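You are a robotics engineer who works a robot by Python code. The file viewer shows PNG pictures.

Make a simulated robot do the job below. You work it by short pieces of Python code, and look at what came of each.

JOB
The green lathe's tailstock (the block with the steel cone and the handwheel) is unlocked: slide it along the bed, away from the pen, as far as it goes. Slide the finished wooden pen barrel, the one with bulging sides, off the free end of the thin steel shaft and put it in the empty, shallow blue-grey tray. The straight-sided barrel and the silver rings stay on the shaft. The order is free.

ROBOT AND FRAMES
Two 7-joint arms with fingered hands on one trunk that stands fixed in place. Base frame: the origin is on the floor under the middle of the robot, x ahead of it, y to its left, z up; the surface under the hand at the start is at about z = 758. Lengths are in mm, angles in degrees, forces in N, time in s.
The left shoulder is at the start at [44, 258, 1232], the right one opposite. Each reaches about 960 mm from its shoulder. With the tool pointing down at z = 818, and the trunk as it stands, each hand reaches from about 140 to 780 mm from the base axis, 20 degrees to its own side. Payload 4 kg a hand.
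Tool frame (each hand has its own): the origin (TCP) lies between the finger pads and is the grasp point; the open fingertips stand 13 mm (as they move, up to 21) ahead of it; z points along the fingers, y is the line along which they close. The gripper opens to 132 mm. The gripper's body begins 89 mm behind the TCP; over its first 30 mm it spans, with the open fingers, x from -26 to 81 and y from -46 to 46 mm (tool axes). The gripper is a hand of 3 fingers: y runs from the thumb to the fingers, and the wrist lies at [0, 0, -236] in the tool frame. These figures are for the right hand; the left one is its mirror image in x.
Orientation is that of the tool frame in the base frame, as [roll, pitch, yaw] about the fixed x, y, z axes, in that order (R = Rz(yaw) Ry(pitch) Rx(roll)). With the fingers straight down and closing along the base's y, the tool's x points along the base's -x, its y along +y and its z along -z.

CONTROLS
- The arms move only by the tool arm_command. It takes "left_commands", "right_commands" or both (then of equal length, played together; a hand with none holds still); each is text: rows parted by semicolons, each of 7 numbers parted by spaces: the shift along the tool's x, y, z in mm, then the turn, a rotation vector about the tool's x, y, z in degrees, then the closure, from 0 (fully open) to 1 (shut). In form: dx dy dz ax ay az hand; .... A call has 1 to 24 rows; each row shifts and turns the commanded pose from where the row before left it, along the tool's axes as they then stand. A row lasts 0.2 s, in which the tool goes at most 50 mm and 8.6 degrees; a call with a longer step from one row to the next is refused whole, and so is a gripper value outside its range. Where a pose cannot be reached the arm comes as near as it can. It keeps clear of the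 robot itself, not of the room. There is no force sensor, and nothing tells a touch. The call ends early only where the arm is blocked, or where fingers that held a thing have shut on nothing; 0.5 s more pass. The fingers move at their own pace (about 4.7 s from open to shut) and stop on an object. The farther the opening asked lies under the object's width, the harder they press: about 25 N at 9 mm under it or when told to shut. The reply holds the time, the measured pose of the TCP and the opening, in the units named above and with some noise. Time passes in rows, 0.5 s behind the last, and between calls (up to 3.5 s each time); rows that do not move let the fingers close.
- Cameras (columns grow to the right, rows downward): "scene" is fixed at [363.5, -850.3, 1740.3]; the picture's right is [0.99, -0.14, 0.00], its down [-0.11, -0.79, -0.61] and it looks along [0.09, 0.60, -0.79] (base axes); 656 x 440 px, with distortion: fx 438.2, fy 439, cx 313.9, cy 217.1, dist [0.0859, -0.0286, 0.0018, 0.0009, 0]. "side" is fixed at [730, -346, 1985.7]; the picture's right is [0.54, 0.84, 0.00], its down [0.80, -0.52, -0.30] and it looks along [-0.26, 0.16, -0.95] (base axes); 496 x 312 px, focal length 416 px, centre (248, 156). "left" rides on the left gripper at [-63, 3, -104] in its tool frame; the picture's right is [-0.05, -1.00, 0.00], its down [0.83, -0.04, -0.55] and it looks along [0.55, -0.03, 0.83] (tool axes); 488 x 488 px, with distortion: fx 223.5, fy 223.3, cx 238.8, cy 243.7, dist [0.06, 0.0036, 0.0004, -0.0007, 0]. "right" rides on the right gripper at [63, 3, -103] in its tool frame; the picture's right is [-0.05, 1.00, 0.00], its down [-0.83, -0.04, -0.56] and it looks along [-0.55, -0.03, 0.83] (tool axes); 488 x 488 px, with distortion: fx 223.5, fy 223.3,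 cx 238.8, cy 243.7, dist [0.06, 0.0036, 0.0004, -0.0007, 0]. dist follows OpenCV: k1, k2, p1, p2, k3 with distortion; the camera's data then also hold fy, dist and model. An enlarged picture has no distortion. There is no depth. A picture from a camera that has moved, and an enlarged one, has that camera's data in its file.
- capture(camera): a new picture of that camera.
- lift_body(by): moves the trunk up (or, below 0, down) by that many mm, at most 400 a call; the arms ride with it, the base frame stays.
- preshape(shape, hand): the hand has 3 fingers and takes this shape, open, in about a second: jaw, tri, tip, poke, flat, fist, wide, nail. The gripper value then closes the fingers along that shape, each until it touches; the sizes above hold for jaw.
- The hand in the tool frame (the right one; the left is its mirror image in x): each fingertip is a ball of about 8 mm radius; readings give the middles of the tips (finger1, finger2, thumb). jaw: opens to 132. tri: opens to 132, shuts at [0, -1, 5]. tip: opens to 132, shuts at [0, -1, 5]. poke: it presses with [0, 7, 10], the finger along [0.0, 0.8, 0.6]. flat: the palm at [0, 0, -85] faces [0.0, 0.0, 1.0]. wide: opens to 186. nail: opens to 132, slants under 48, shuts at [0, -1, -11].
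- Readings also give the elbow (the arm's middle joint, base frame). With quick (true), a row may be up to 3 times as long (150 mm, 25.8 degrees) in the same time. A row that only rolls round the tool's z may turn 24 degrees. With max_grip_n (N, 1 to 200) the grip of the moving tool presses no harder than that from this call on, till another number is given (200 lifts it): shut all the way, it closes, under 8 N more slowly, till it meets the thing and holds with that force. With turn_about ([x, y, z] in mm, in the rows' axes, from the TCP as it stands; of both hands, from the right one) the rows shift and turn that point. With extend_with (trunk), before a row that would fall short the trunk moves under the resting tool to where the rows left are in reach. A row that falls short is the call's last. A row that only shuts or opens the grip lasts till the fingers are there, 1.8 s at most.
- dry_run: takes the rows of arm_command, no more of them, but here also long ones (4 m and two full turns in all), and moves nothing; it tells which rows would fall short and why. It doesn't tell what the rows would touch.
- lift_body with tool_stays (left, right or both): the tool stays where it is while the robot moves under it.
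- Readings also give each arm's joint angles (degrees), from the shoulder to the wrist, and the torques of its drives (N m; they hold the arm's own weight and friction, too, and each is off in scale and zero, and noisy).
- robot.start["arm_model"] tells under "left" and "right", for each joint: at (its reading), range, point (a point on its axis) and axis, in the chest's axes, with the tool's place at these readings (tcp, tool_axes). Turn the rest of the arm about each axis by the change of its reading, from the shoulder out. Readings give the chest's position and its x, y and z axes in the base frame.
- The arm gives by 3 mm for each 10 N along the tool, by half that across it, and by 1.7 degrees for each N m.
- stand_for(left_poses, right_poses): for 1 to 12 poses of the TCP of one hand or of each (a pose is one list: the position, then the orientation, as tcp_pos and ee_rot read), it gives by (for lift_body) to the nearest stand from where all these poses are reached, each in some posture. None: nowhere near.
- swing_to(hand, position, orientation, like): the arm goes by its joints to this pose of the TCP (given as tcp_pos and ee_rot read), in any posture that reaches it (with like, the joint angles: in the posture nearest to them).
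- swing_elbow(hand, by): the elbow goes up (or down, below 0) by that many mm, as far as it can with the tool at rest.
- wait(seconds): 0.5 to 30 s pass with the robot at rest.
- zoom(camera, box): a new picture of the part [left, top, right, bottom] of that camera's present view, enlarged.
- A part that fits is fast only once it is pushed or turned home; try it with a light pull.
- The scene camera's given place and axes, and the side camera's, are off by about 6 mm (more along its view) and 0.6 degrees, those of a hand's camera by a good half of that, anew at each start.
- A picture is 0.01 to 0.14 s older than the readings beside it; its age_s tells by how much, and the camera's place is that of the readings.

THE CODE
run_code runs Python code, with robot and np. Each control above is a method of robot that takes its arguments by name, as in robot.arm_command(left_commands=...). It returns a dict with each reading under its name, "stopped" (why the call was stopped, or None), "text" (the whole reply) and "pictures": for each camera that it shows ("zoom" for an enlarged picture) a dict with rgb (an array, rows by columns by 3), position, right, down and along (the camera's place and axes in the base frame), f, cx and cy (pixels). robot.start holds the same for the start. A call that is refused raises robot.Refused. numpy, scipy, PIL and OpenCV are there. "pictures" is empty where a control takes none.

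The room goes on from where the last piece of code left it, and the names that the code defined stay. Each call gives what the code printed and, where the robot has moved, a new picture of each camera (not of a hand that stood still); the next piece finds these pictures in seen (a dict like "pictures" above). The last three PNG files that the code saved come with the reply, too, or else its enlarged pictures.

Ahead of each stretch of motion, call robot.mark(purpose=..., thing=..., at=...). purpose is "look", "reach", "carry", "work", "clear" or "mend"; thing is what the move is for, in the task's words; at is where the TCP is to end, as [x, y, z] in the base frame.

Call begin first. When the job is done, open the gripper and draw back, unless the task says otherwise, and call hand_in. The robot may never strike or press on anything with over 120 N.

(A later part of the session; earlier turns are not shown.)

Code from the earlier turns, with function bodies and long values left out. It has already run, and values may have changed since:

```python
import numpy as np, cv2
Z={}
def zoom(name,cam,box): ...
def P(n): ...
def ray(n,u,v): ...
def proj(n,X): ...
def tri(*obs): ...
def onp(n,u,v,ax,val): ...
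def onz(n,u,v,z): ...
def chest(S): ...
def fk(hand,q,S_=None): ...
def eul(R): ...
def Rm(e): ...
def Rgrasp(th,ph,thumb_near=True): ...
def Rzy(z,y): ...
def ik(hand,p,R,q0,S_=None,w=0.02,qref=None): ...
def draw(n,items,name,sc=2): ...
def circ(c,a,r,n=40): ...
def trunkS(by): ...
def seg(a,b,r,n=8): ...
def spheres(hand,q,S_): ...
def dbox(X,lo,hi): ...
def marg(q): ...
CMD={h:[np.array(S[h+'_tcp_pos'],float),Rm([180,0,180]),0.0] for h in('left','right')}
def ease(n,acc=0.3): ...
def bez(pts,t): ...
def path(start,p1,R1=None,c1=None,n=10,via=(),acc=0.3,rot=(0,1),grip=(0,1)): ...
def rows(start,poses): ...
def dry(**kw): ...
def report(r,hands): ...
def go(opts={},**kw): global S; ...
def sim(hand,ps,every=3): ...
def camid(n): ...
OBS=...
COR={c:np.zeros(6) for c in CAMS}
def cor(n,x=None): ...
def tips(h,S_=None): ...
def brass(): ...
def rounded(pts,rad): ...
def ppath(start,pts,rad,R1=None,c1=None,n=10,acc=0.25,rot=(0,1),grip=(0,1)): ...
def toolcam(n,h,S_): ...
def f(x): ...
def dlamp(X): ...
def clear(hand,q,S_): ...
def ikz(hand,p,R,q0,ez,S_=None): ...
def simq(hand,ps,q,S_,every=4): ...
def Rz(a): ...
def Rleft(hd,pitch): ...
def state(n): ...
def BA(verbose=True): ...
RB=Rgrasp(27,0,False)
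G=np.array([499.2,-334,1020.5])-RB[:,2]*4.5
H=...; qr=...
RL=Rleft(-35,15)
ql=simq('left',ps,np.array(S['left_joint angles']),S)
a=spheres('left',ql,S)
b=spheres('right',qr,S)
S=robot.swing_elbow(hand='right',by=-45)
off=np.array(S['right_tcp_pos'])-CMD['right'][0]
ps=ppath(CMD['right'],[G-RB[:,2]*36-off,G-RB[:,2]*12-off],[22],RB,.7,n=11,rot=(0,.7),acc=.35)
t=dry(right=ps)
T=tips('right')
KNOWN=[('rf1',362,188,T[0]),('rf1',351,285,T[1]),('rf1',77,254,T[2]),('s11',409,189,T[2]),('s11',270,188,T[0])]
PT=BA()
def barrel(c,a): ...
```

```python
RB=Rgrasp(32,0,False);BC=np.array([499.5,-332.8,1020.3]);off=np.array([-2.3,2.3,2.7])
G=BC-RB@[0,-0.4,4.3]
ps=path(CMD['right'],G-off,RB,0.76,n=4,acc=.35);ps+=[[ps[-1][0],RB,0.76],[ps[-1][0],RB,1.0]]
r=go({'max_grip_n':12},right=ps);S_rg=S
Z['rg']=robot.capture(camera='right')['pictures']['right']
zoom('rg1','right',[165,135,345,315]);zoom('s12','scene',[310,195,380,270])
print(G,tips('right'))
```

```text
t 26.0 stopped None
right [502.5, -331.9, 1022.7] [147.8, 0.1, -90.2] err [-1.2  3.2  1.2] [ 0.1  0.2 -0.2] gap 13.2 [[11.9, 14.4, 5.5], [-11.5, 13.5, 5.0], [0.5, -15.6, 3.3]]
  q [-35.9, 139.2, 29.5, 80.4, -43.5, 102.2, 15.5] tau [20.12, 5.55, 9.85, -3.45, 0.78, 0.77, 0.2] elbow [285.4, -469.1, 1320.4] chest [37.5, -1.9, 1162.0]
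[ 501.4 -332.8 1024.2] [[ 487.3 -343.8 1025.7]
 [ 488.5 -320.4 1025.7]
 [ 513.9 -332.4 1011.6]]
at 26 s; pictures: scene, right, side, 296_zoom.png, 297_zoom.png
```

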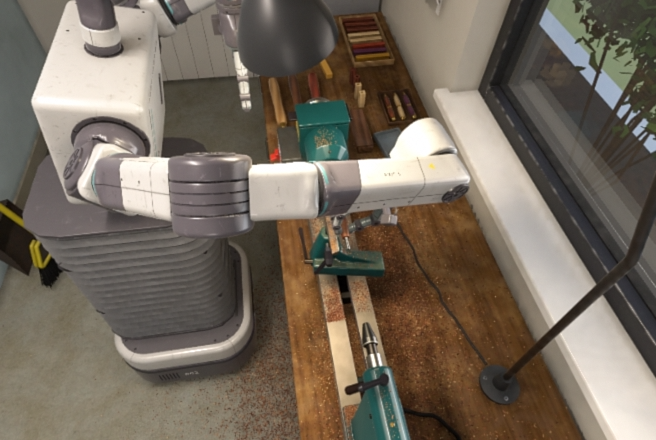

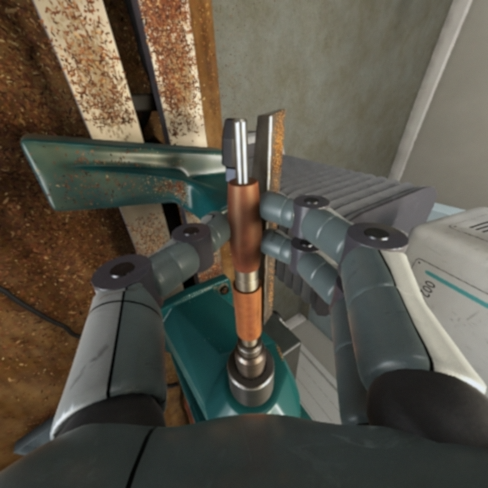

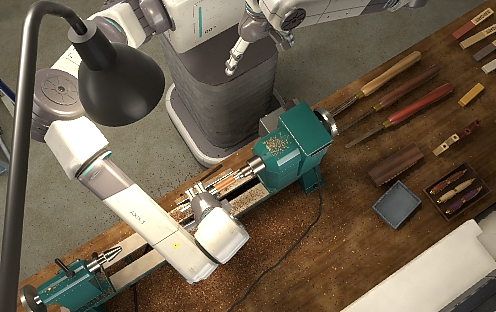

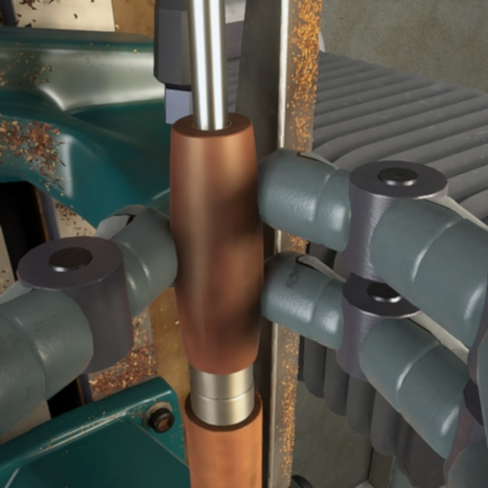

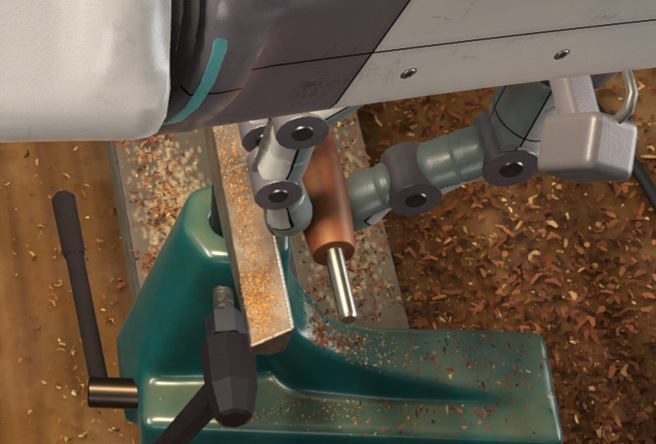

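```python
robot.mark(purpose='work',thing='finished wooden pen barrel',at=[502,-424,1023])
ps=path(CMD['right'],CMD['right'][0]+[-0.3,-92,0.3],n=14,acc=.25)
r=go(right=ps);S_rh=S
Z['rh']=robot.capture(camera='right')['pictures']['right']
zoom('rh1','right',[135,150,355,370]);zoom('s13','scene',[315,205,395,295]);zoom('d16','side',[150,165,255,235])
```

```text
t 29.1 stopped None
right [501.5, -425.7, 1024.3] [147.8, 0.1, -90.2] err [-1.9  1.4  2.5] [ 0.1  0.2 -0.2] gap 13.8 [[11.9, 14.4, 5.5], [-11.5, 13.5, 5.0], [0.5, -15.6, 3.3]]
  q [-34.3, 133.0, 25.8, 74.4, -50.3, 106.3, 5.6] tau [19.73, 7.56, 9.56, -3.2, 0.6, 0.61, 0.2] elbow [261.5, -496.7, 1303.6] chest [37.3, -2.3, 1161.8]
at 29 s; pictures: scene, right, side, 301_zoom.png, 302_zoom.png, 303_zoom.png
```

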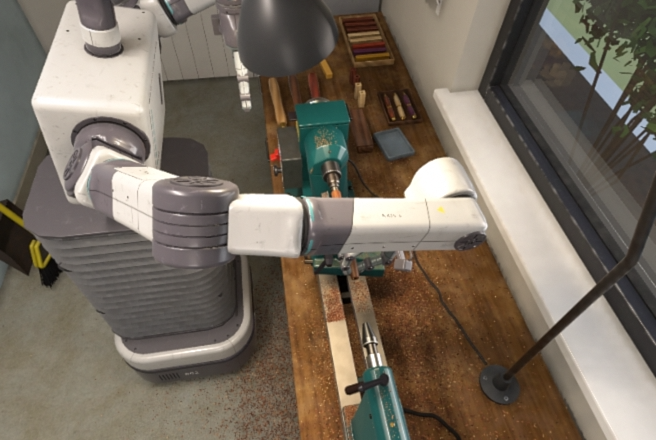

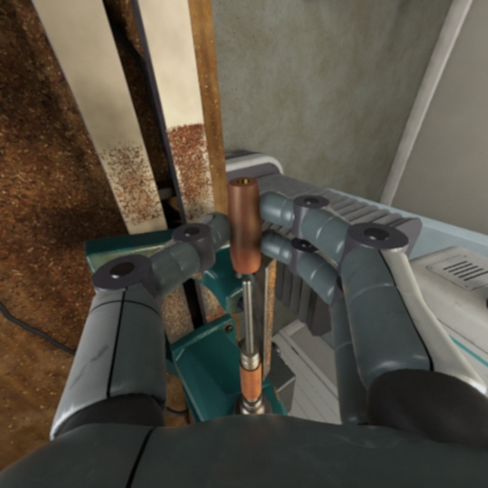

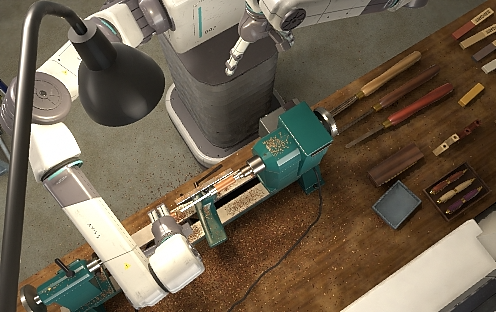

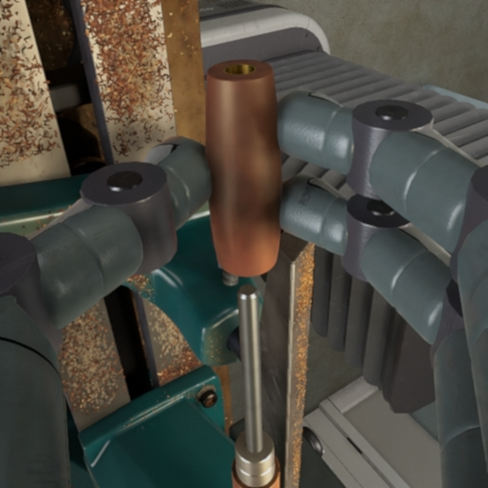

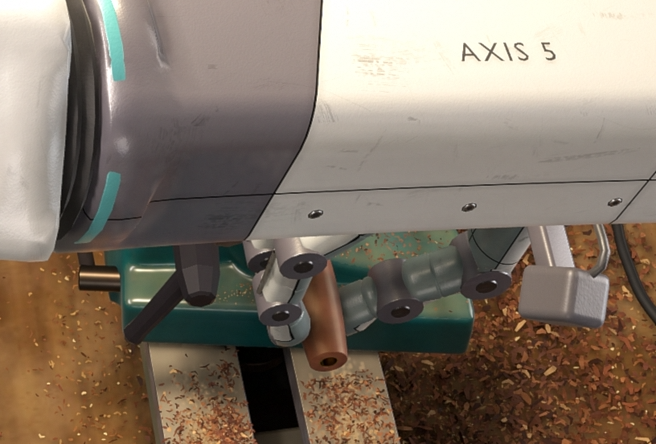

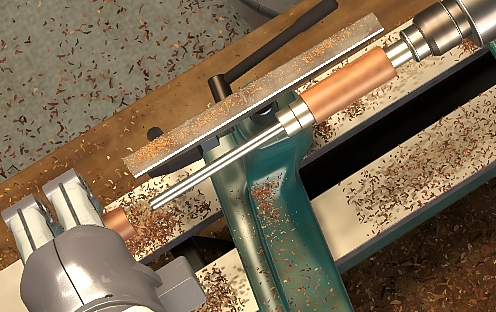

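```python
H=np.array([600,-315,1095.]);RH=Rz(-35)@Rgrasp(17,0,False);RL=Rleft(-35,15)
bR=np.array([0.5,0.3,5.0]);bL=np.array([0,-0.3,4.3])
offR=np.array([-2,2.2,2.4]);offL=np.array(S['left_tcp_pos'])-CMD['left'][0];print(offL)
pr=path(CMD['right'],H-RH@bR-offR,RH,n=13,via=[CMD['right'][0]+[40,0,68]]);pr+=[pr[-1]]*6
pl=ppath(CMD['left'],[H-RL[:,2]*130,H-RL@bL-RL[:,2]*28],[60],RL,0.38,n=19,rot=(0,.82),acc=.25,grip=(0,.9))
print(dry(right=pr,left=pl))
ql=np.array(S['left_joint angles']);qr=np.array(S['right_joint angles'])
for a,b in zip(pl,pr):
    ql,e=ik('left',a[0],a[1],ql);qr,e2=ik('right',b[0],b[1],qr)
    A=spheres('left',ql,S);B=spheres('right',qr,S)
    print(a[0],ql.round(),np.round(clear('left',ql,S)),np.round(clear('right',qr,S)),round(min(np.linalg.norm(x[0]-y[0])-x[1]-y[1] for x in A for y in B)))
print(max(np.linalg.norm([float(v) for v in r_.split()[3:6]]) for r_ in rows(CMD['left'],pl).split(';')))
```

```text
[-0.2 -1.1  0. ]
every row is in reach
left fingertips at the last pose, as now bent (base frame): [[622.0, -240.0, 1115.0], [617.0, -237.0, 1092.0], [533.0, -360.0, 1104.0]]
right fingertips at the last pose, as now bent (base frame): [[583.0, -317.0, 1099.0], [596.0, -298.0, 1099.0], [613.0, -324.0, 1091.0]]
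[ 335.9  -64.  1192. ] [119.   7. -67.  93. -69. 112.   3.] [213. 174.] [227. 117.] 259
[ 340.9  -69.5 1190.1] [120.   7. -68.  93. -71. 112.   2.] [213. 172.] [230. 115.] 256
[ 349.2  -78.8 1186.8] [120.   7. -68.  94. -74. 110.   0.] [210. 168.] [234. 110.] 250
[ 360.9  -91.7 1182.2] [121.   6. -69.  94. -78. 108.  -2.] [203. 163.] [237. 103.] 241
[ 375.8 -108.3 1176.3] [122.   6. -70.  95. -83. 104.  -5.] [194. 158.] [238.  94.] 231
[ 391.7 -125.9 1170.1] [122.   5. -71.  96. -89. 100.  -7.] [184. 154.] [236.  86.] 219
[ 407.5 -143.5 1163.9] [122.   5. -72.  98. -94.  96.  -8.] [172. 152.] [232.  77.] 209
[ 423.4 -161.1 1157.7] [ 122.    5.  -74.   99. -100.   92.   -9.] [161. 151.] [226.  69.] 198
[ 439.2 -178.7 1151.4] [ 122.    4.  -76.  101. -107.   87.   -9.] [148. 153.] [219.  62.] 187
[ 455.1 -196.3 1145.2] [ 122.    4.  -78.  102. -114.   83.   -9.] [136. 157.] [213.  56.] 173
[ 471.2 -213.6 1138.9] [ 122.    3.  -81.  103. -121.   79.   -8.] [123. 163.] [208.  52.] 164
[ 488.  -230.2 1132.7] [ 121.    2.  -84.  103. -129.   74.   -7.] [102. 174.] [205.  49.] 161
[ 505.7 -246.  1126.3] [ 120.    2.  -87.  103. -138.   70.   -5.] [ 82. 187.] [204.  48.] 165
[ 524.  -260.9 1120. ] [ 119.    1.  -90.  103. -147.   66.   -3.] [ 61. 204.] [204.  48.] 155
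[ 541.9 -274.1 1114. ] [ 118.   -1.  -91.   99. -149.   64.   -3.] [ 57. 202.] [204.  48.] 134
[ 556.2 -284.1 1109.4] [ 117.   -2.  -92.   95. -149.   62.   -4.] [ 57. 200.] [204.  48.] 116
[ 566.4 -291.2 1106. ] [ 116.   -3.  -92.   93. -149.   60.   -5.] [ 57. 200.] [204.  48.] 104
[ 572.6 -295.4 1104. ] [ 116.   -4.  -92.   91. -150.   59.   -5.] [ 57. 200.] [204.  48.] 97
[ 574.6 -296.9 1103.4] [ 116.   -4.  -92.   90. -150.   59.   -5.] [ 57. 200.] [204.  48.] 94
6.98904750305791
at 29 s; pictures: scene, side
```

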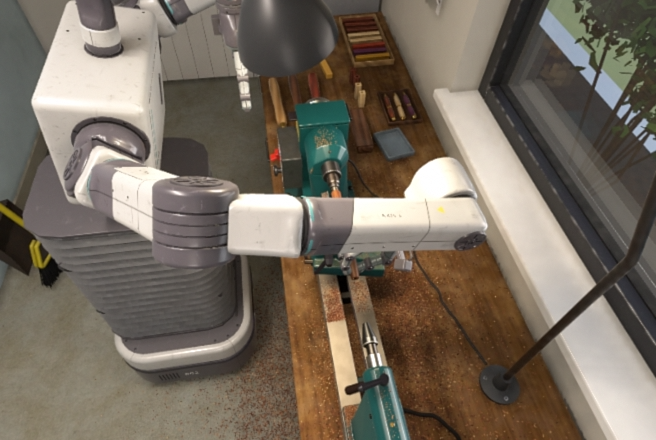

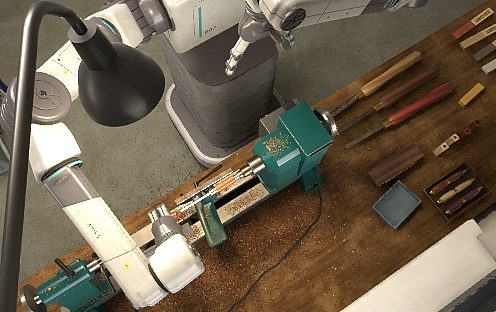

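```python
robot.mark(purpose='carry',thing='finished wooden pen barrel, to the left hand',at=[600,-315,1098])
r=go(right=pr,left=pl);S_i=S
Z['ri']=robot.capture(camera='right')['pictures']['right'];Z['li']=robot.capture(camera='left')['pictures']['left']
zoom('ri1','right',[135,60,395,320]);zoom('li1','left',[120,130,380,330])
u,v=proj('side0',H);zoom('d17','side',[u-60,v-50,u+45,v+25])
```

```text
t 34.0 stopped None
right [602.3, -316.4, 1100.8] [163.0, 0.1, -124.7] err [-1.4  1.4  3.5] [ 0.1 -0.1  0.3] gap 13.8 [[11.9, 14.4, 5.5], [-11.5, 13.5, 5.0], [0.5, -15.6, 3.3]]
  q [-35.2, 142.2, 34.5, 65.9, -37.8, 96.6, 44.0] tau [21.03, 5.54, 9.4, -3.99, 0.79, 0.31, 0.22] elbow [290.4, -450.3, 1330.0] chest [38.1, -2.4, 1162.8]
left [571.3, -295.6, 1104.5] [179.9, 74.9, 144.7] err [-3.3  1.3  1.1] [ 0.1  0.1 -0.2] gap 80.8 [[-11.4, 49.5, 4.7], [12.4, 48.8, 5.1], [-0.5, -49.0, 2.8]]
  q [124.1, -5.1, -98.2, 91.5, -145.5, 56.3, 2.4] tau [18.24, 4.48, 9.89, -4.01, -0.49, 0.12, -0.09] elbow [379.6, 195.6, 1287.5] chest [38.1, -2.4, 1162.8]
at 34 s; pictures: scene, right, left, side, 310_zoom.png, 311_zoom.png, 312_zoom.png
```

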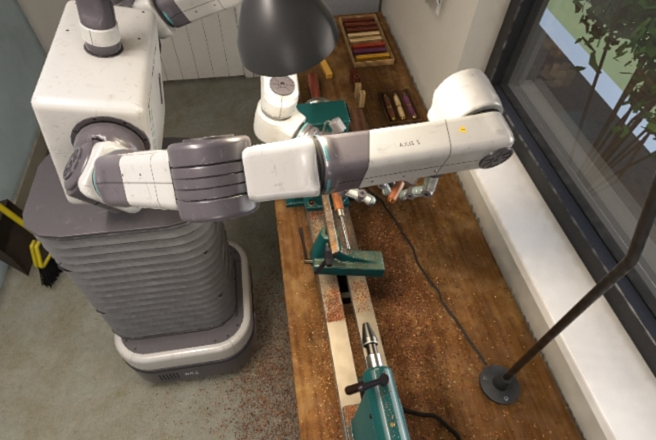

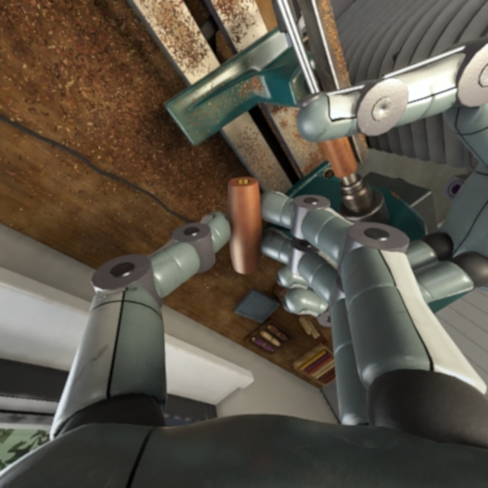

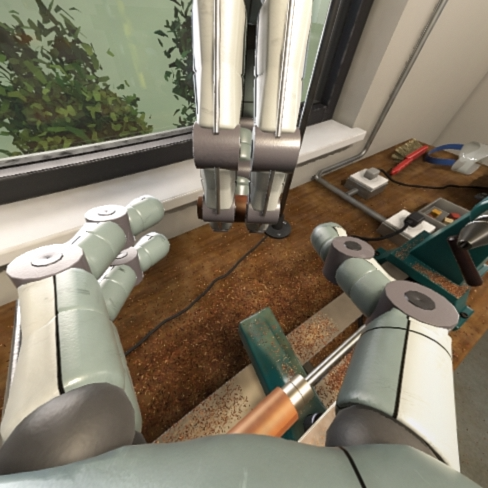

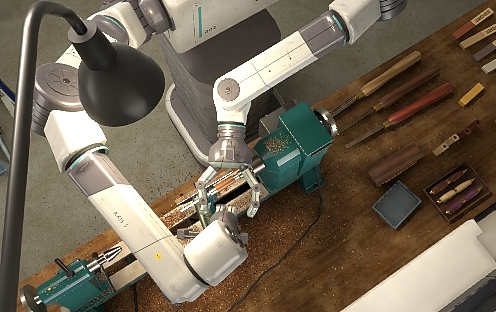

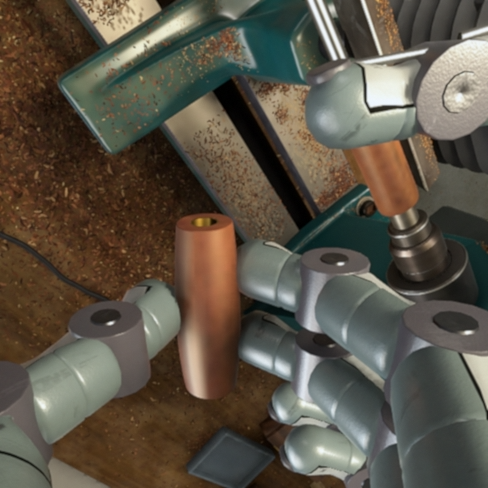

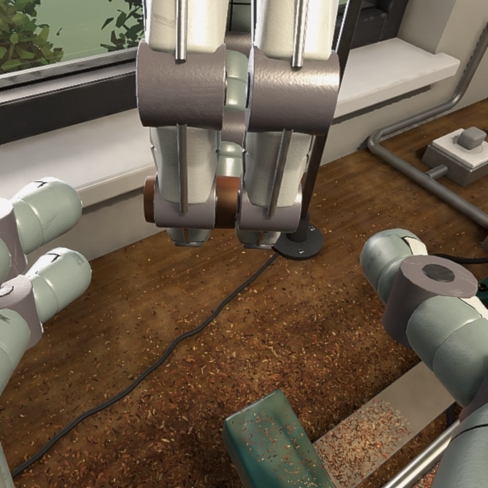

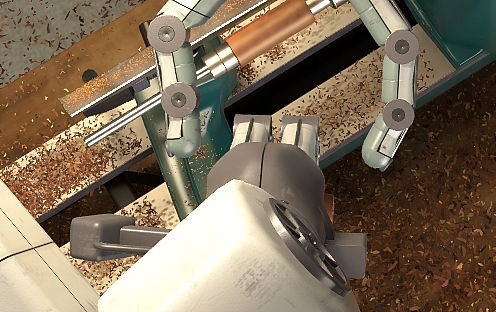

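```python
u,v=proj('scene0',H);zoom('s14','scene',[u-45,v-25,u+40,v+30])
TL=tips('left');TR=tips('right')
KNOWN+=[('li1',55,205,TL[0]),('li1',66,272,TL[1]),('li1',392,262,TL[2])]
OBS['lampbase']+=[('li1',300,243)]
OBS['tray1']+=[('ri1',242,490)][:0];OBS['tray4']+=[('ri1',277,452)][:0]
PT=BA(False);print({c:np.round(v,2).tolist() for c,v in COR.items()})
Rr=Rm(S['right_ee_rot']);BCn=np.array(S['right_tcp_pos'])+Rr@bR;ax=-Rr[:,0];print(BCn,ax)
for n in('ri1','li1','s14'):
    p=cor(n);draw(p,[(circ(t,t-p['position'],8),(255,0,0)) for t in TL]+[(circ(t,t-p['position'],8),(0,0,255)) for t in TR]+barrel(BCn,ax),n+'.png',2)
```

```text
{'scene': [-1.48, 0.93, 1.39, 0.43, 0.2, 0.11], 'side': [-1.62, 1.82, 0.22, 0.08, -0.01, -0.17], 'right': [-3.4, 1.04, -3.03, -0.07, -0.16, -0.06], 'left': [1.0, -0.83, -0.5, 0.83, -0.11, -0.18]}
[ 600.6 -315.8 1096.1] [0.6 0.8 0. ]
at 34 s; pictures: ri1.png, li1.png, s14.png
```

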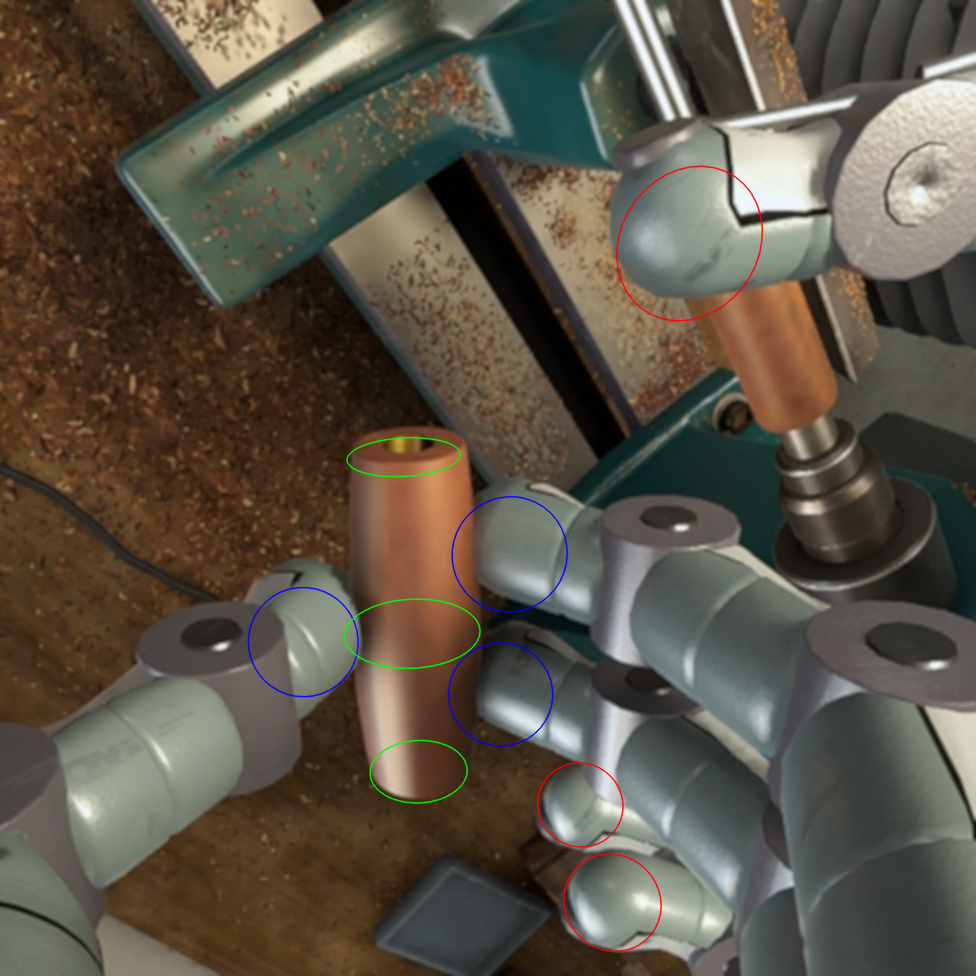

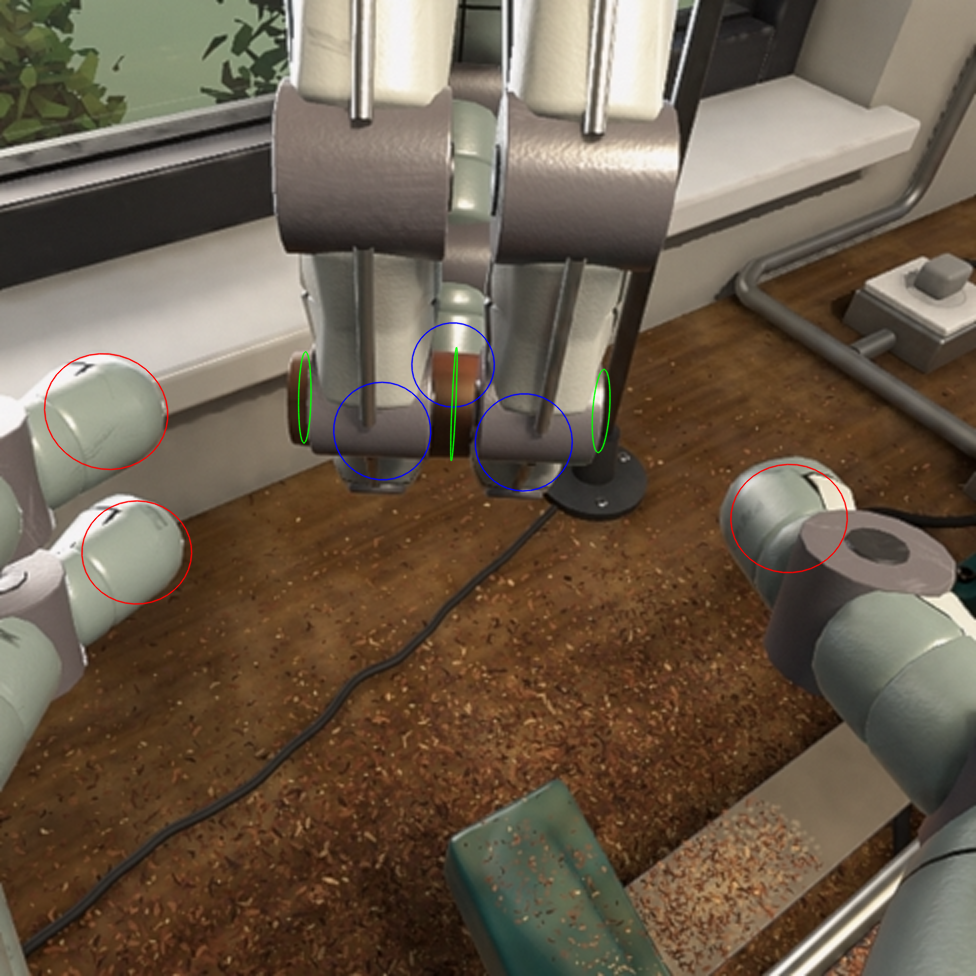

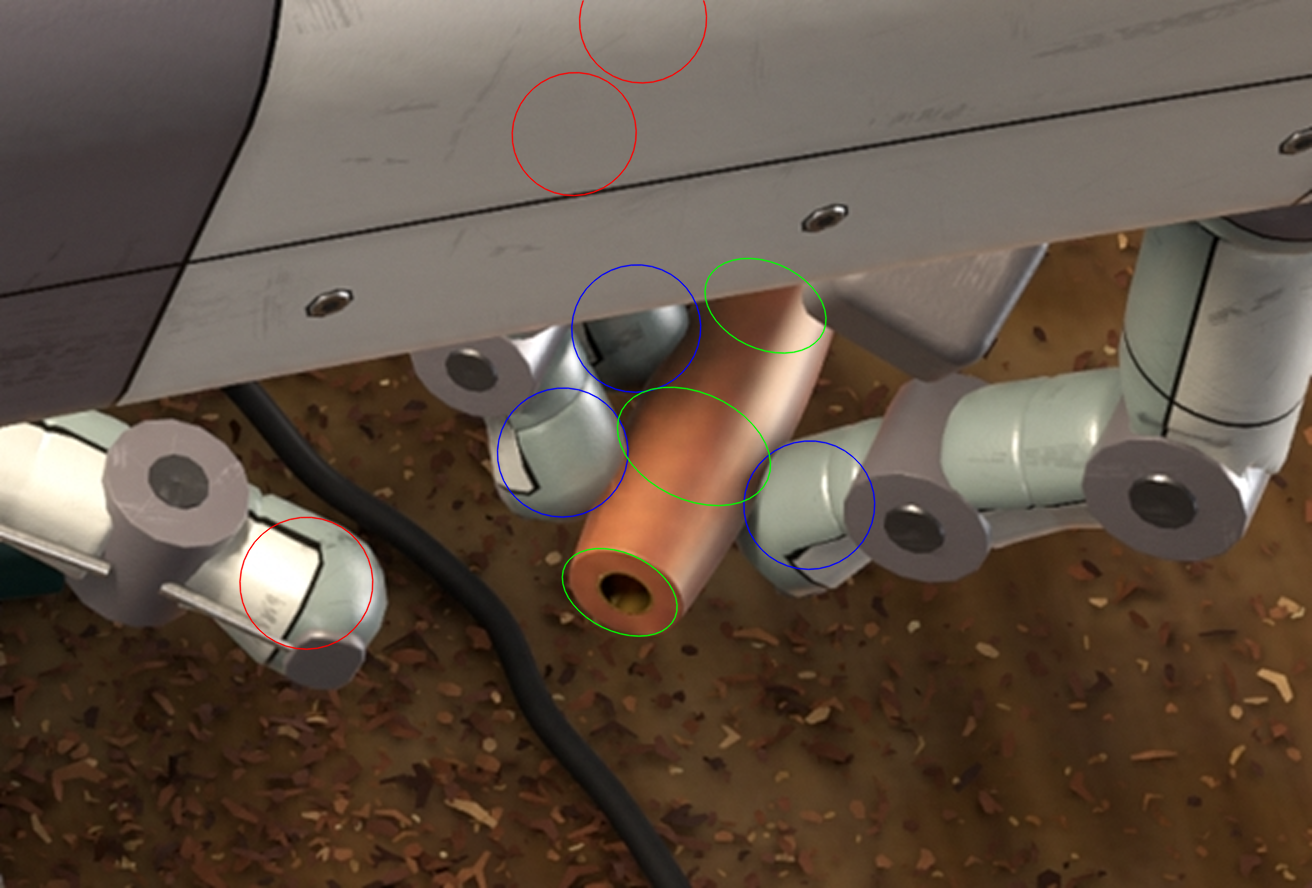

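```python
E,e1=tri((cor('ri1'),204.5,222),(cor('s14'),313,296));Tb,e2=tri((cor('ri1'),346,108),(cor('s14'),157,299),(cor('d17'),183,141))
Rl=Rm(S['left_ee_rot']);tl=np.array(S['left_tcp_pos'])
print(E,e1,Tb,e2,TL[2]);print('in left frame: end',Rl.T@(E-tl),'thumb',Rl.T@(Tb-tl),'centre',Rl.T@(BCn-tl),'axis',(Rl.T@ax).round(3).tolist())
F1,e=tri((cor('ri1'),308,449),(cor('d17'),377,153),(cor('li1'),55,205));print(Rl.T@(F1-tl),e)
F2,e=tri((cor('ri1'),291,403),(cor('li1'),66,272));print(Rl.T@(F2-tl),e)
E2,e=tri((cor('ri1'),210,384),(cor('li1'),148,200));print('far end',Rl.T@(E2-tl),e)
```

```text
[ 584.6 -340.8 1100.6] [0.6 0.6] [ 545.2 -340.7 1106.1] [0.8 0.5 0.6] [ 545.4 -337.3 1104.2]
in left frame: end [ -5.8 -29.3  36.6] thumb [ -2.8 -51.9   4.1] centre [-1.2  0.4 36.5] axis [0.001, 1.0, -0.009]
[-11.8  48.5   4.5] [0.5 0.7 0.5]
[11.2 48.9  4.8] [0.5 0.5]
far end [-0.3 27.9 35.9] [0.5 0.5]
at 34 s; pictures: none, as the robot has not moved
```

```python
robot.mark(purpose='reach',thing='finished wooden pen barrel',at=[597,-313,1097])
ps=path(CMD['left'],CMD['left'][0]+RL@[-1,0.6,32.3],RL,0.47,n=6,acc=.35);ps+=[[ps[-1][0],RL,0.5],[ps[-1][0],RL,1.0]]
r=go({'max_grip_n':9},left=ps);S_j=S;report(S,['right'])
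zoom('rj1','right',[135,90,365,320]);zoom('lj1','left',[140,150,350,310])
u,v=proj('scene0',H);zoom('s15','scene',[u-45,v-25,u+40,v+30])
```

```text
t 37.2 stopped None
left [598.9, -314.1, 1097.3] [180.0, 74.9, 144.7] err [-1.8  0.3  1.3] [ 0.1  0.1 -0.3] gap 45.7 [[-12.4, 31.2, 4.8], [12.1, 33.0, 4.9], [0.2, -31.7, 3.7]]
  q [121.9, -8.2, -99.0, 83.8, -145.8, 52.4, 0.1] tau [18.91, 3.79, 9.31, -4.31, -0.44, 0.1, -0.05] elbow [379.9, 181.3, 1271.6] chest [38.3, -2.6, 1162.8]
t 37.2 stopped None
right [602.3, -316.4, 1100.5] [163.0, 0.1, -124.7] err [-1.4  1.4  3.2] [ 0.1 -0.1  0.3] gap 13.8 [[11.9, 14.4, 5.5], [-11.5, 13.5, 5.0], [0.5, -15.6, 3.3]]
  q [-35.2, 142.2, 34.5, 66.0, -37.8, 96.6, 44.0] tau [21.6, 5.41, 9.5, -3.78, 0.74, 0.28, 0.25] elbow [290.4, -450.3, 1330.0] chest [38.3, -2.6, 1162.8]
at 37 s; pictures: scene, left, side, 316_zoom.png, 317_zoom.png, 318_zoom.png
```

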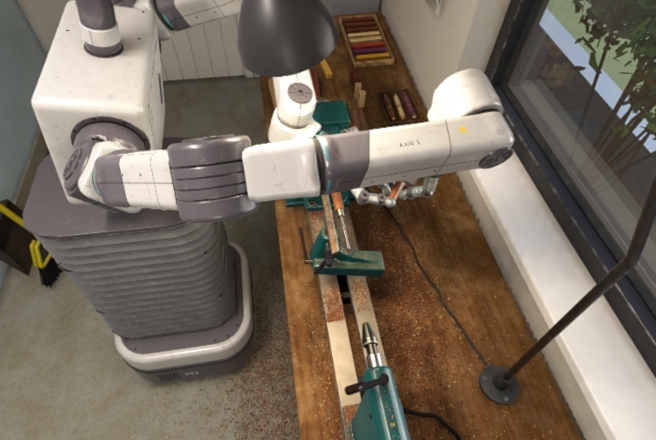

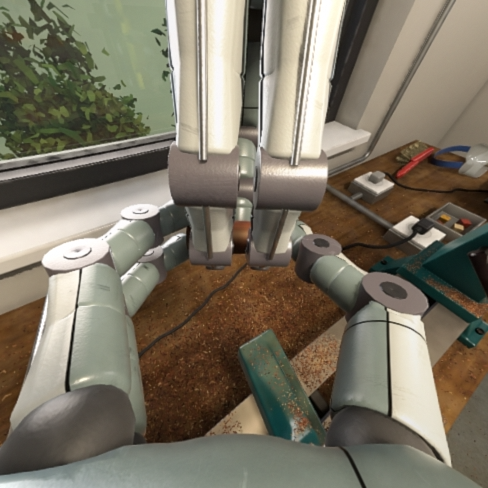

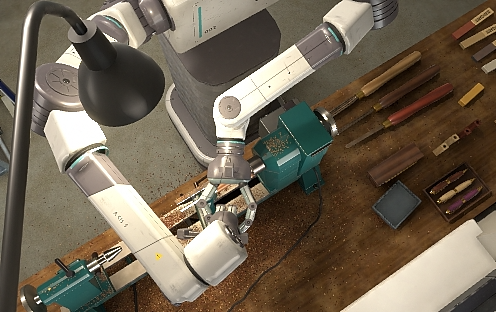

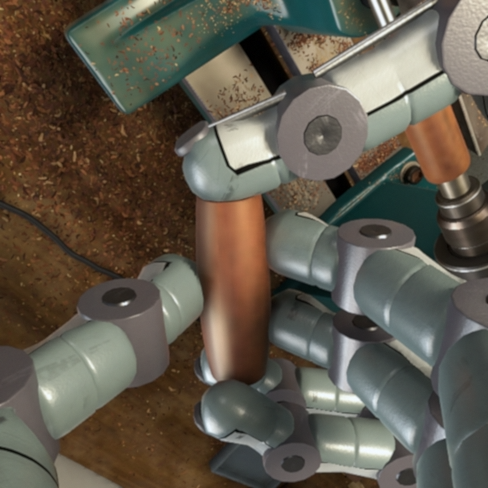

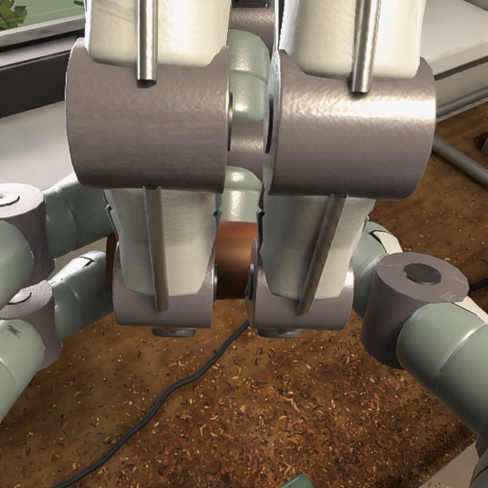

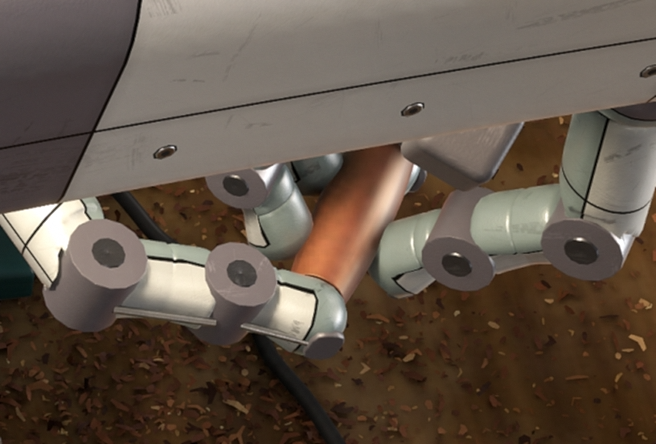

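```python
p0=CMD['right'][0]
ps=[[p0,RH,0.70]]
ps+=ppath(ps[-1],[p0-RH[:,2]*48,(635,-405,1146)],[20],Rz(-30)@Rgrasp(6,0,False),0.66,n=11,rot=(.35,1),acc=.3)
t=dry(right=ps);print(t);q=simq('right',ps,np.array(S['right_joint angles']),S)
if t.startswith('every'):
    robot.mark(purpose='clear',thing='finished wooden pen barrel',at=[635,-405,1146])
    r=go(right=ps);report(S,['left']);S_k=S
    Z['lk']=robot.capture(camera='left')['pictures']['left'];Z['rk']=robot.capture(camera='right')['pictures']['right']
    zoom('lk1','left',[140,150,350,310])
    u,v=proj('rk',H);zoom('rk1','right',[u-50,v-50,u+50,v+50])
    u,v=proj('rk',[766,150,770]);zoom('rk2','right',[u-35,v-35,u+35,v+35])
```

```text
every row is in reach
right fingertips at the last pose, as now bent (base frame): [[614.0, -406.0, 1145.0], [626.0, -386.0, 1145.0], [646.0, -411.0, 1143.0]]
  3 [ 609.  -321.5 1118.3] [-36. 144.  35.  61. -37.  99.  42.] 0.0 [221.  47.] [ 299. -445. 1333.]
  7 [ 625.8 -368.2 1144.7] [-34. 144.  33.  55. -41. 101.  35.] 0.0 [270.  37.] [ 294. -445. 1339.]
  11 [ 635. -405. 1146.] [-33. 142.  32.  55. -45.  98.  30.] 0.0 [293.  42.] [ 285. -454. 1339.]
min [203.5  35.7]
t 41.1 stopped None
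right [634.0, -402.3, 1147.4] [174.0, 0.1, -120.0] err [-1.   2.7  1.4] [ 0.1 -0.   0. ] gap 44.0 [[11.9, 30.2, 5.1], [-12.2, 29.8, 4.0], [0.2, -31.3, 3.6]]
  q [-31.8, 141.8, 32.7, 55.8, -45.6, 98.4, 30.6] tau [20.85, 6.47, 8.74, -4.44, 0.61, 0.28, 0.22] elbow [278.9, -454.7, 1343.4] chest [39.4, -2.7, 1160.9]
t 41.1 stopped None
left [599.2, -314.0, 1097.0] [179.9, 75.0, 144.7] err [-1.5  0.4  1. ] [ 0.  -0.  -0.2] gap 44.3 [[-11.6, 27.9, 5.3], [12.8, 34.2, 5.7], [-0.5, -29.7, 3.5]]
  q [122.0, -8.2, -98.9, 83.9, -145.7, 52.5, 0.0] tau [18.98, 4.63, 9.55, -3.59, -0.62, 0.11, -0.01] elbow [381.0, 179.8, 1273.3] chest [39.4, -2.7, 1160.9]
at 41 s; pictures: scene, right, side, 324_zoom.png, 325_zoom.png, 326_zoom.png
```

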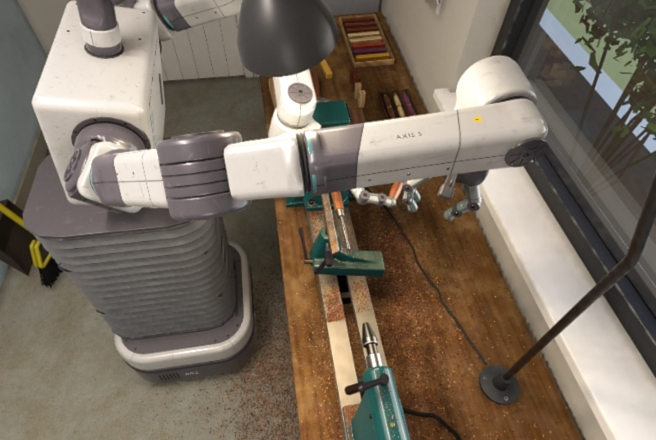

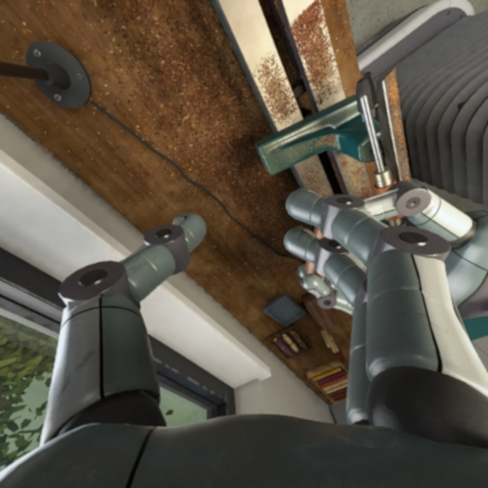

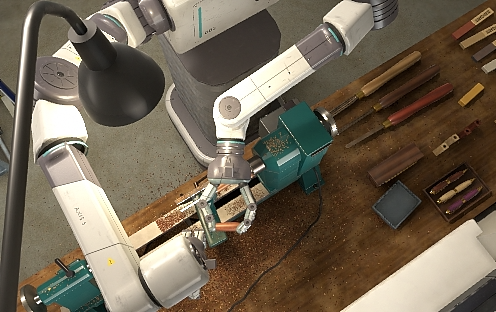

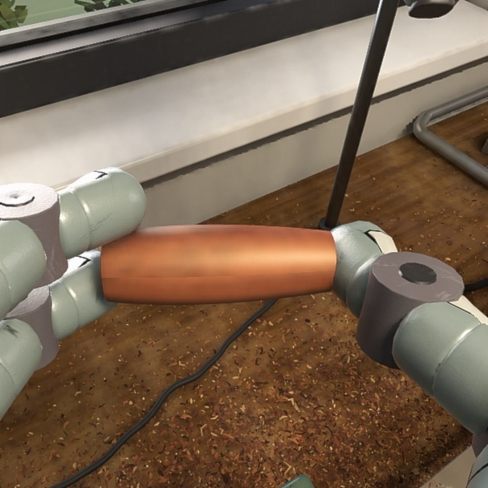

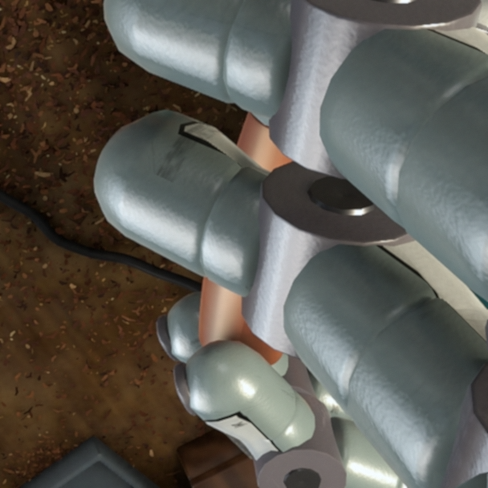

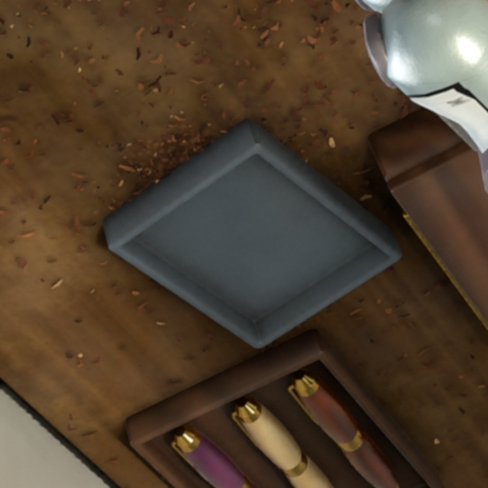

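```python
OBS['lampbase']=OBS['lampbase'][:2]
for k,a in(('tray4',(255,143)),('tray1',(397,255)),('tray2',(258,344)),('tray3',(111,243))):OBS[k].append(('rk2',*a))
OBS['floor2']=[('s4',360,250),('rk2',255,317)];OBS['floor1']=[('s4',271,272),('d4',207,149),('rk2',377,247)]
PT=BA(False);print({c:np.round(v,2).tolist() for c,v in COR.items()})
for k in('tray1','tray2','tray3','tray4','floor1','floor2','lampbase'):print(k,PT[k])
TC=np.mean([PT['tray%d'%i] for i in(1,2,3,4)],0);print(TC)
print('box',tri((cor('s4'),255,308),(cor('d4'),148,151)),tri((cor('s4'),207,150),(cor('d4'),283,60)))
zoom('d18','side',[195,200,270,250])
for pitch in (85,):
    RP=Rleft(9.5,pitch)
    ps=ppath(CMD['left'],[(752,135,1105),(763,149,815)],[170],RP,n=24,rot=(0.1,.88),acc=.25);print(dry(left=ps+[[np.array([763,149,775.]),RP,1]][:0]))
    q=simq('left',ps+[[np.array([763,149,775.]),RP,1]],np.array(S['left_joint angles']),S,3)
    print(dry(left=ps[1::2]+[[np.array([765,149,772.]),RP,1]]))
```

```text
{'scene': [-1.18, 0.2, 0.47, 0.39, 0.19, 0.11], 'side': [-1.78, 1.4, -0.35, 0.06, -0.0, -0.19], 'right': [-3.47, 0.94, -3.2, -0.13, -0.17, -0.09], 'left': [0.78, -2.11, -0.78, 0.05, 0.04, -0.08]}
tray1 [713.8 201.4 774.8]
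tray2 [798.3 216.3 775.6]
tray3 [819.4 101.9 774.9]
tray4 [733.6  83.7 776.7]
floor1 [722.1 195.2 769.6]
floor2 [793.2 208.4 766.7]
lampbase [ 800.1 -603.2  765.7]
[766.3 150.8 775.5]
box (array([694.4, 135.1, 789.6]), array([0.3, 0.3])) (array([695. , 306.9, 793. ]), array([2.1, 2.1]))
every row is in reach
left fingertips at the last pose, as now bent (base frame): [[770.0, 179.0, 812.0], [745.0, 181.0, 809.0], [767.0, 119.0, 812.0]]
  2 [ 610.1 -286.6 1096.5] [ 122.   -4. -100.   87. -146.   51.    0.] 0.0 [ 46. 211.] [ 391.  202. 1271.]
  5 [ 638.1 -203.3 1098.2] [ 125.    7. -101.   93. -137.   49.   -5.] 0.0 [ 42. 245.] [ 390.  271. 1286.]
  8 [ 675.5  -92.2 1100.4] [ 126.   20. -102.   90. -111.   50.  -24.] 0.0 [ 59. 316.] [ 378.  343. 1287.]
  11 [ 713.    18.8 1098.8] [ 123.   27. -100.   81.  -93.   61.  -42.] 0.0 [106. 381.] [ 369.  386. 1271.]
  14 [ 745.8  112.5 1042.7] [ 118.   28. -102.   67.  -84.   70.  -52.] 0.0 [153. 475.] [ 377.  391. 1242.]
  17 [758.6 143.4 932. ] [ 108.   19. -105.   47.  -80.   77.  -56.] 0.0 [174. 552.] [ 404.  342. 1190.]
  20 [761.9 147.6 844.3] [ 100.   14. -107.   36.  -79.   75.  -58.] 0.0 [174. 606.] [ 412.  310. 1142.]
  23 [763. 149. 815.] [  98.   13. -107.   34.  -80.   73.  -60.] 0.0 [174. 610.] [ 412.  304. 1126.]
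  24 [763. 149. 775.] [  94.   11. -107.   30.  -80.   70.  -61.] 0.0 [174. 610.] [ 411.  291. 1103.]
min [ 33.2 200.2]
every row is in reach
left fingertips at the last pose, as now bent (base frame): [[772.0, 179.0, 769.0], [747.0, 181.0, 766.0], [769.0, 120.0, 769.0]]
at 41 s; pictures: scene, side, 328_zoom.png
```

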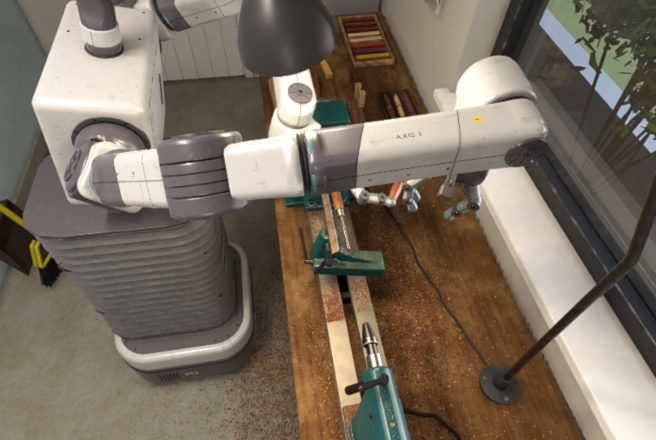

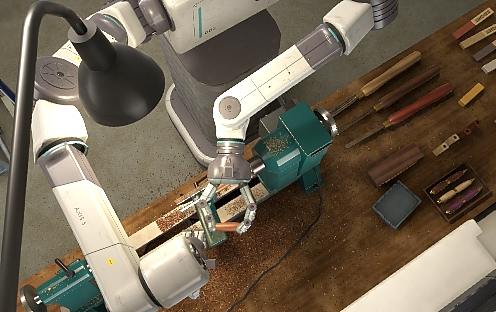

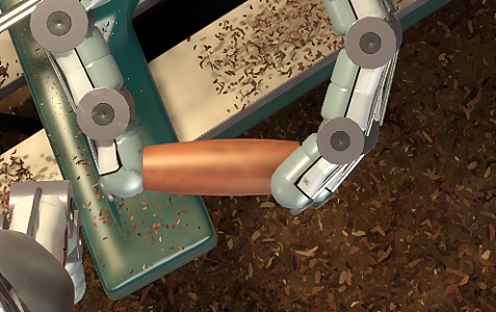

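```python
sill,e=tri((cor('s4'),525,68),(cor('d4'),421,251));print('sill',sill,e)
RP=Rleft(9.5,84)
ps=ppath(CMD['left'],[(756,135,1135),(766,149,815)],[170],RP,n=24,rot=(0.08,.88),acc=.25)
t=dry(left=ps);print(t);q=simq('left',ps,np.array(S['left_joint angles']),S,6)
if t.startswith('every') and sill[0]>880:
    robot.mark(purpose='carry',thing='finished wooden pen barrel',at=[766,150,780])
    r=go(left=ps);S_l=S
    Z['ll']=robot.capture(camera='left')['pictures']['left']
    zoom('ll1','left',[120,90,370,310]);zoom('s16','scene',[360,105,430,170])
    u,v=proj('rk',[766,150,785]);zoom('rk3','right',[u-35,v-35,u+35,v+35])
```

```text
sill [900.4 240.4 892.9] [1. 1.]
every row is in reach
left fingertips at the last pose, as now bent (base frame): [[773.0, 179.0, 812.0], [748.0, 181.0, 809.0], [770.0, 120.0, 812.0]]
  5 [ 640.4 -199.6 1105.9] [ 125.    8. -101.   92. -133.   49.   -7.] 0.0 [ 53. 240.] [ 389.  273. 1289.]
  11 [ 719.8   30.  1119.6] [124.  28. -98.  79. -92.  63. -45.] 0.0 [130. 384.] [ 367.  388. 1274.]
  17 [762.2 143.7 936.7] [ 108.   19. -104.   47.  -81.   77.  -55.] 0.0 [176. 550.] [ 404.  342. 1191.]
  23 [766. 149. 815.] [  97.   13. -106.   34.  -81.   73.  -59.] 0.0 [173. 610.] [ 412.  305. 1126.]
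min [ 39.6 200. ]
t 46.5 stopped None
left [765.8, 149.6, 815.9] [179.8, 6.1, -170.7] err [-0.2  0.6  0.9] [ 0.2 -0.1 -0.2] gap 44.2 [[-11.6, 27.9, 5.3], [12.3, 33.2, 5.6], [-0.5, -29.7, 3.5]]
  q [99.1, 13.5, -109.6, 36.1, -78.1, 71.6, -58.6] tau [26.96, 0.01, 6.08, -2.3, 0.67, -0.05, 0.01] elbow [407.6, 306.9, 1138.7] chest [38.2, -1.2, 1161.8]
at 47 s; pictures: scene, left, side, 335_zoom.png, 336_zoom.png, 337_zoom.png
```

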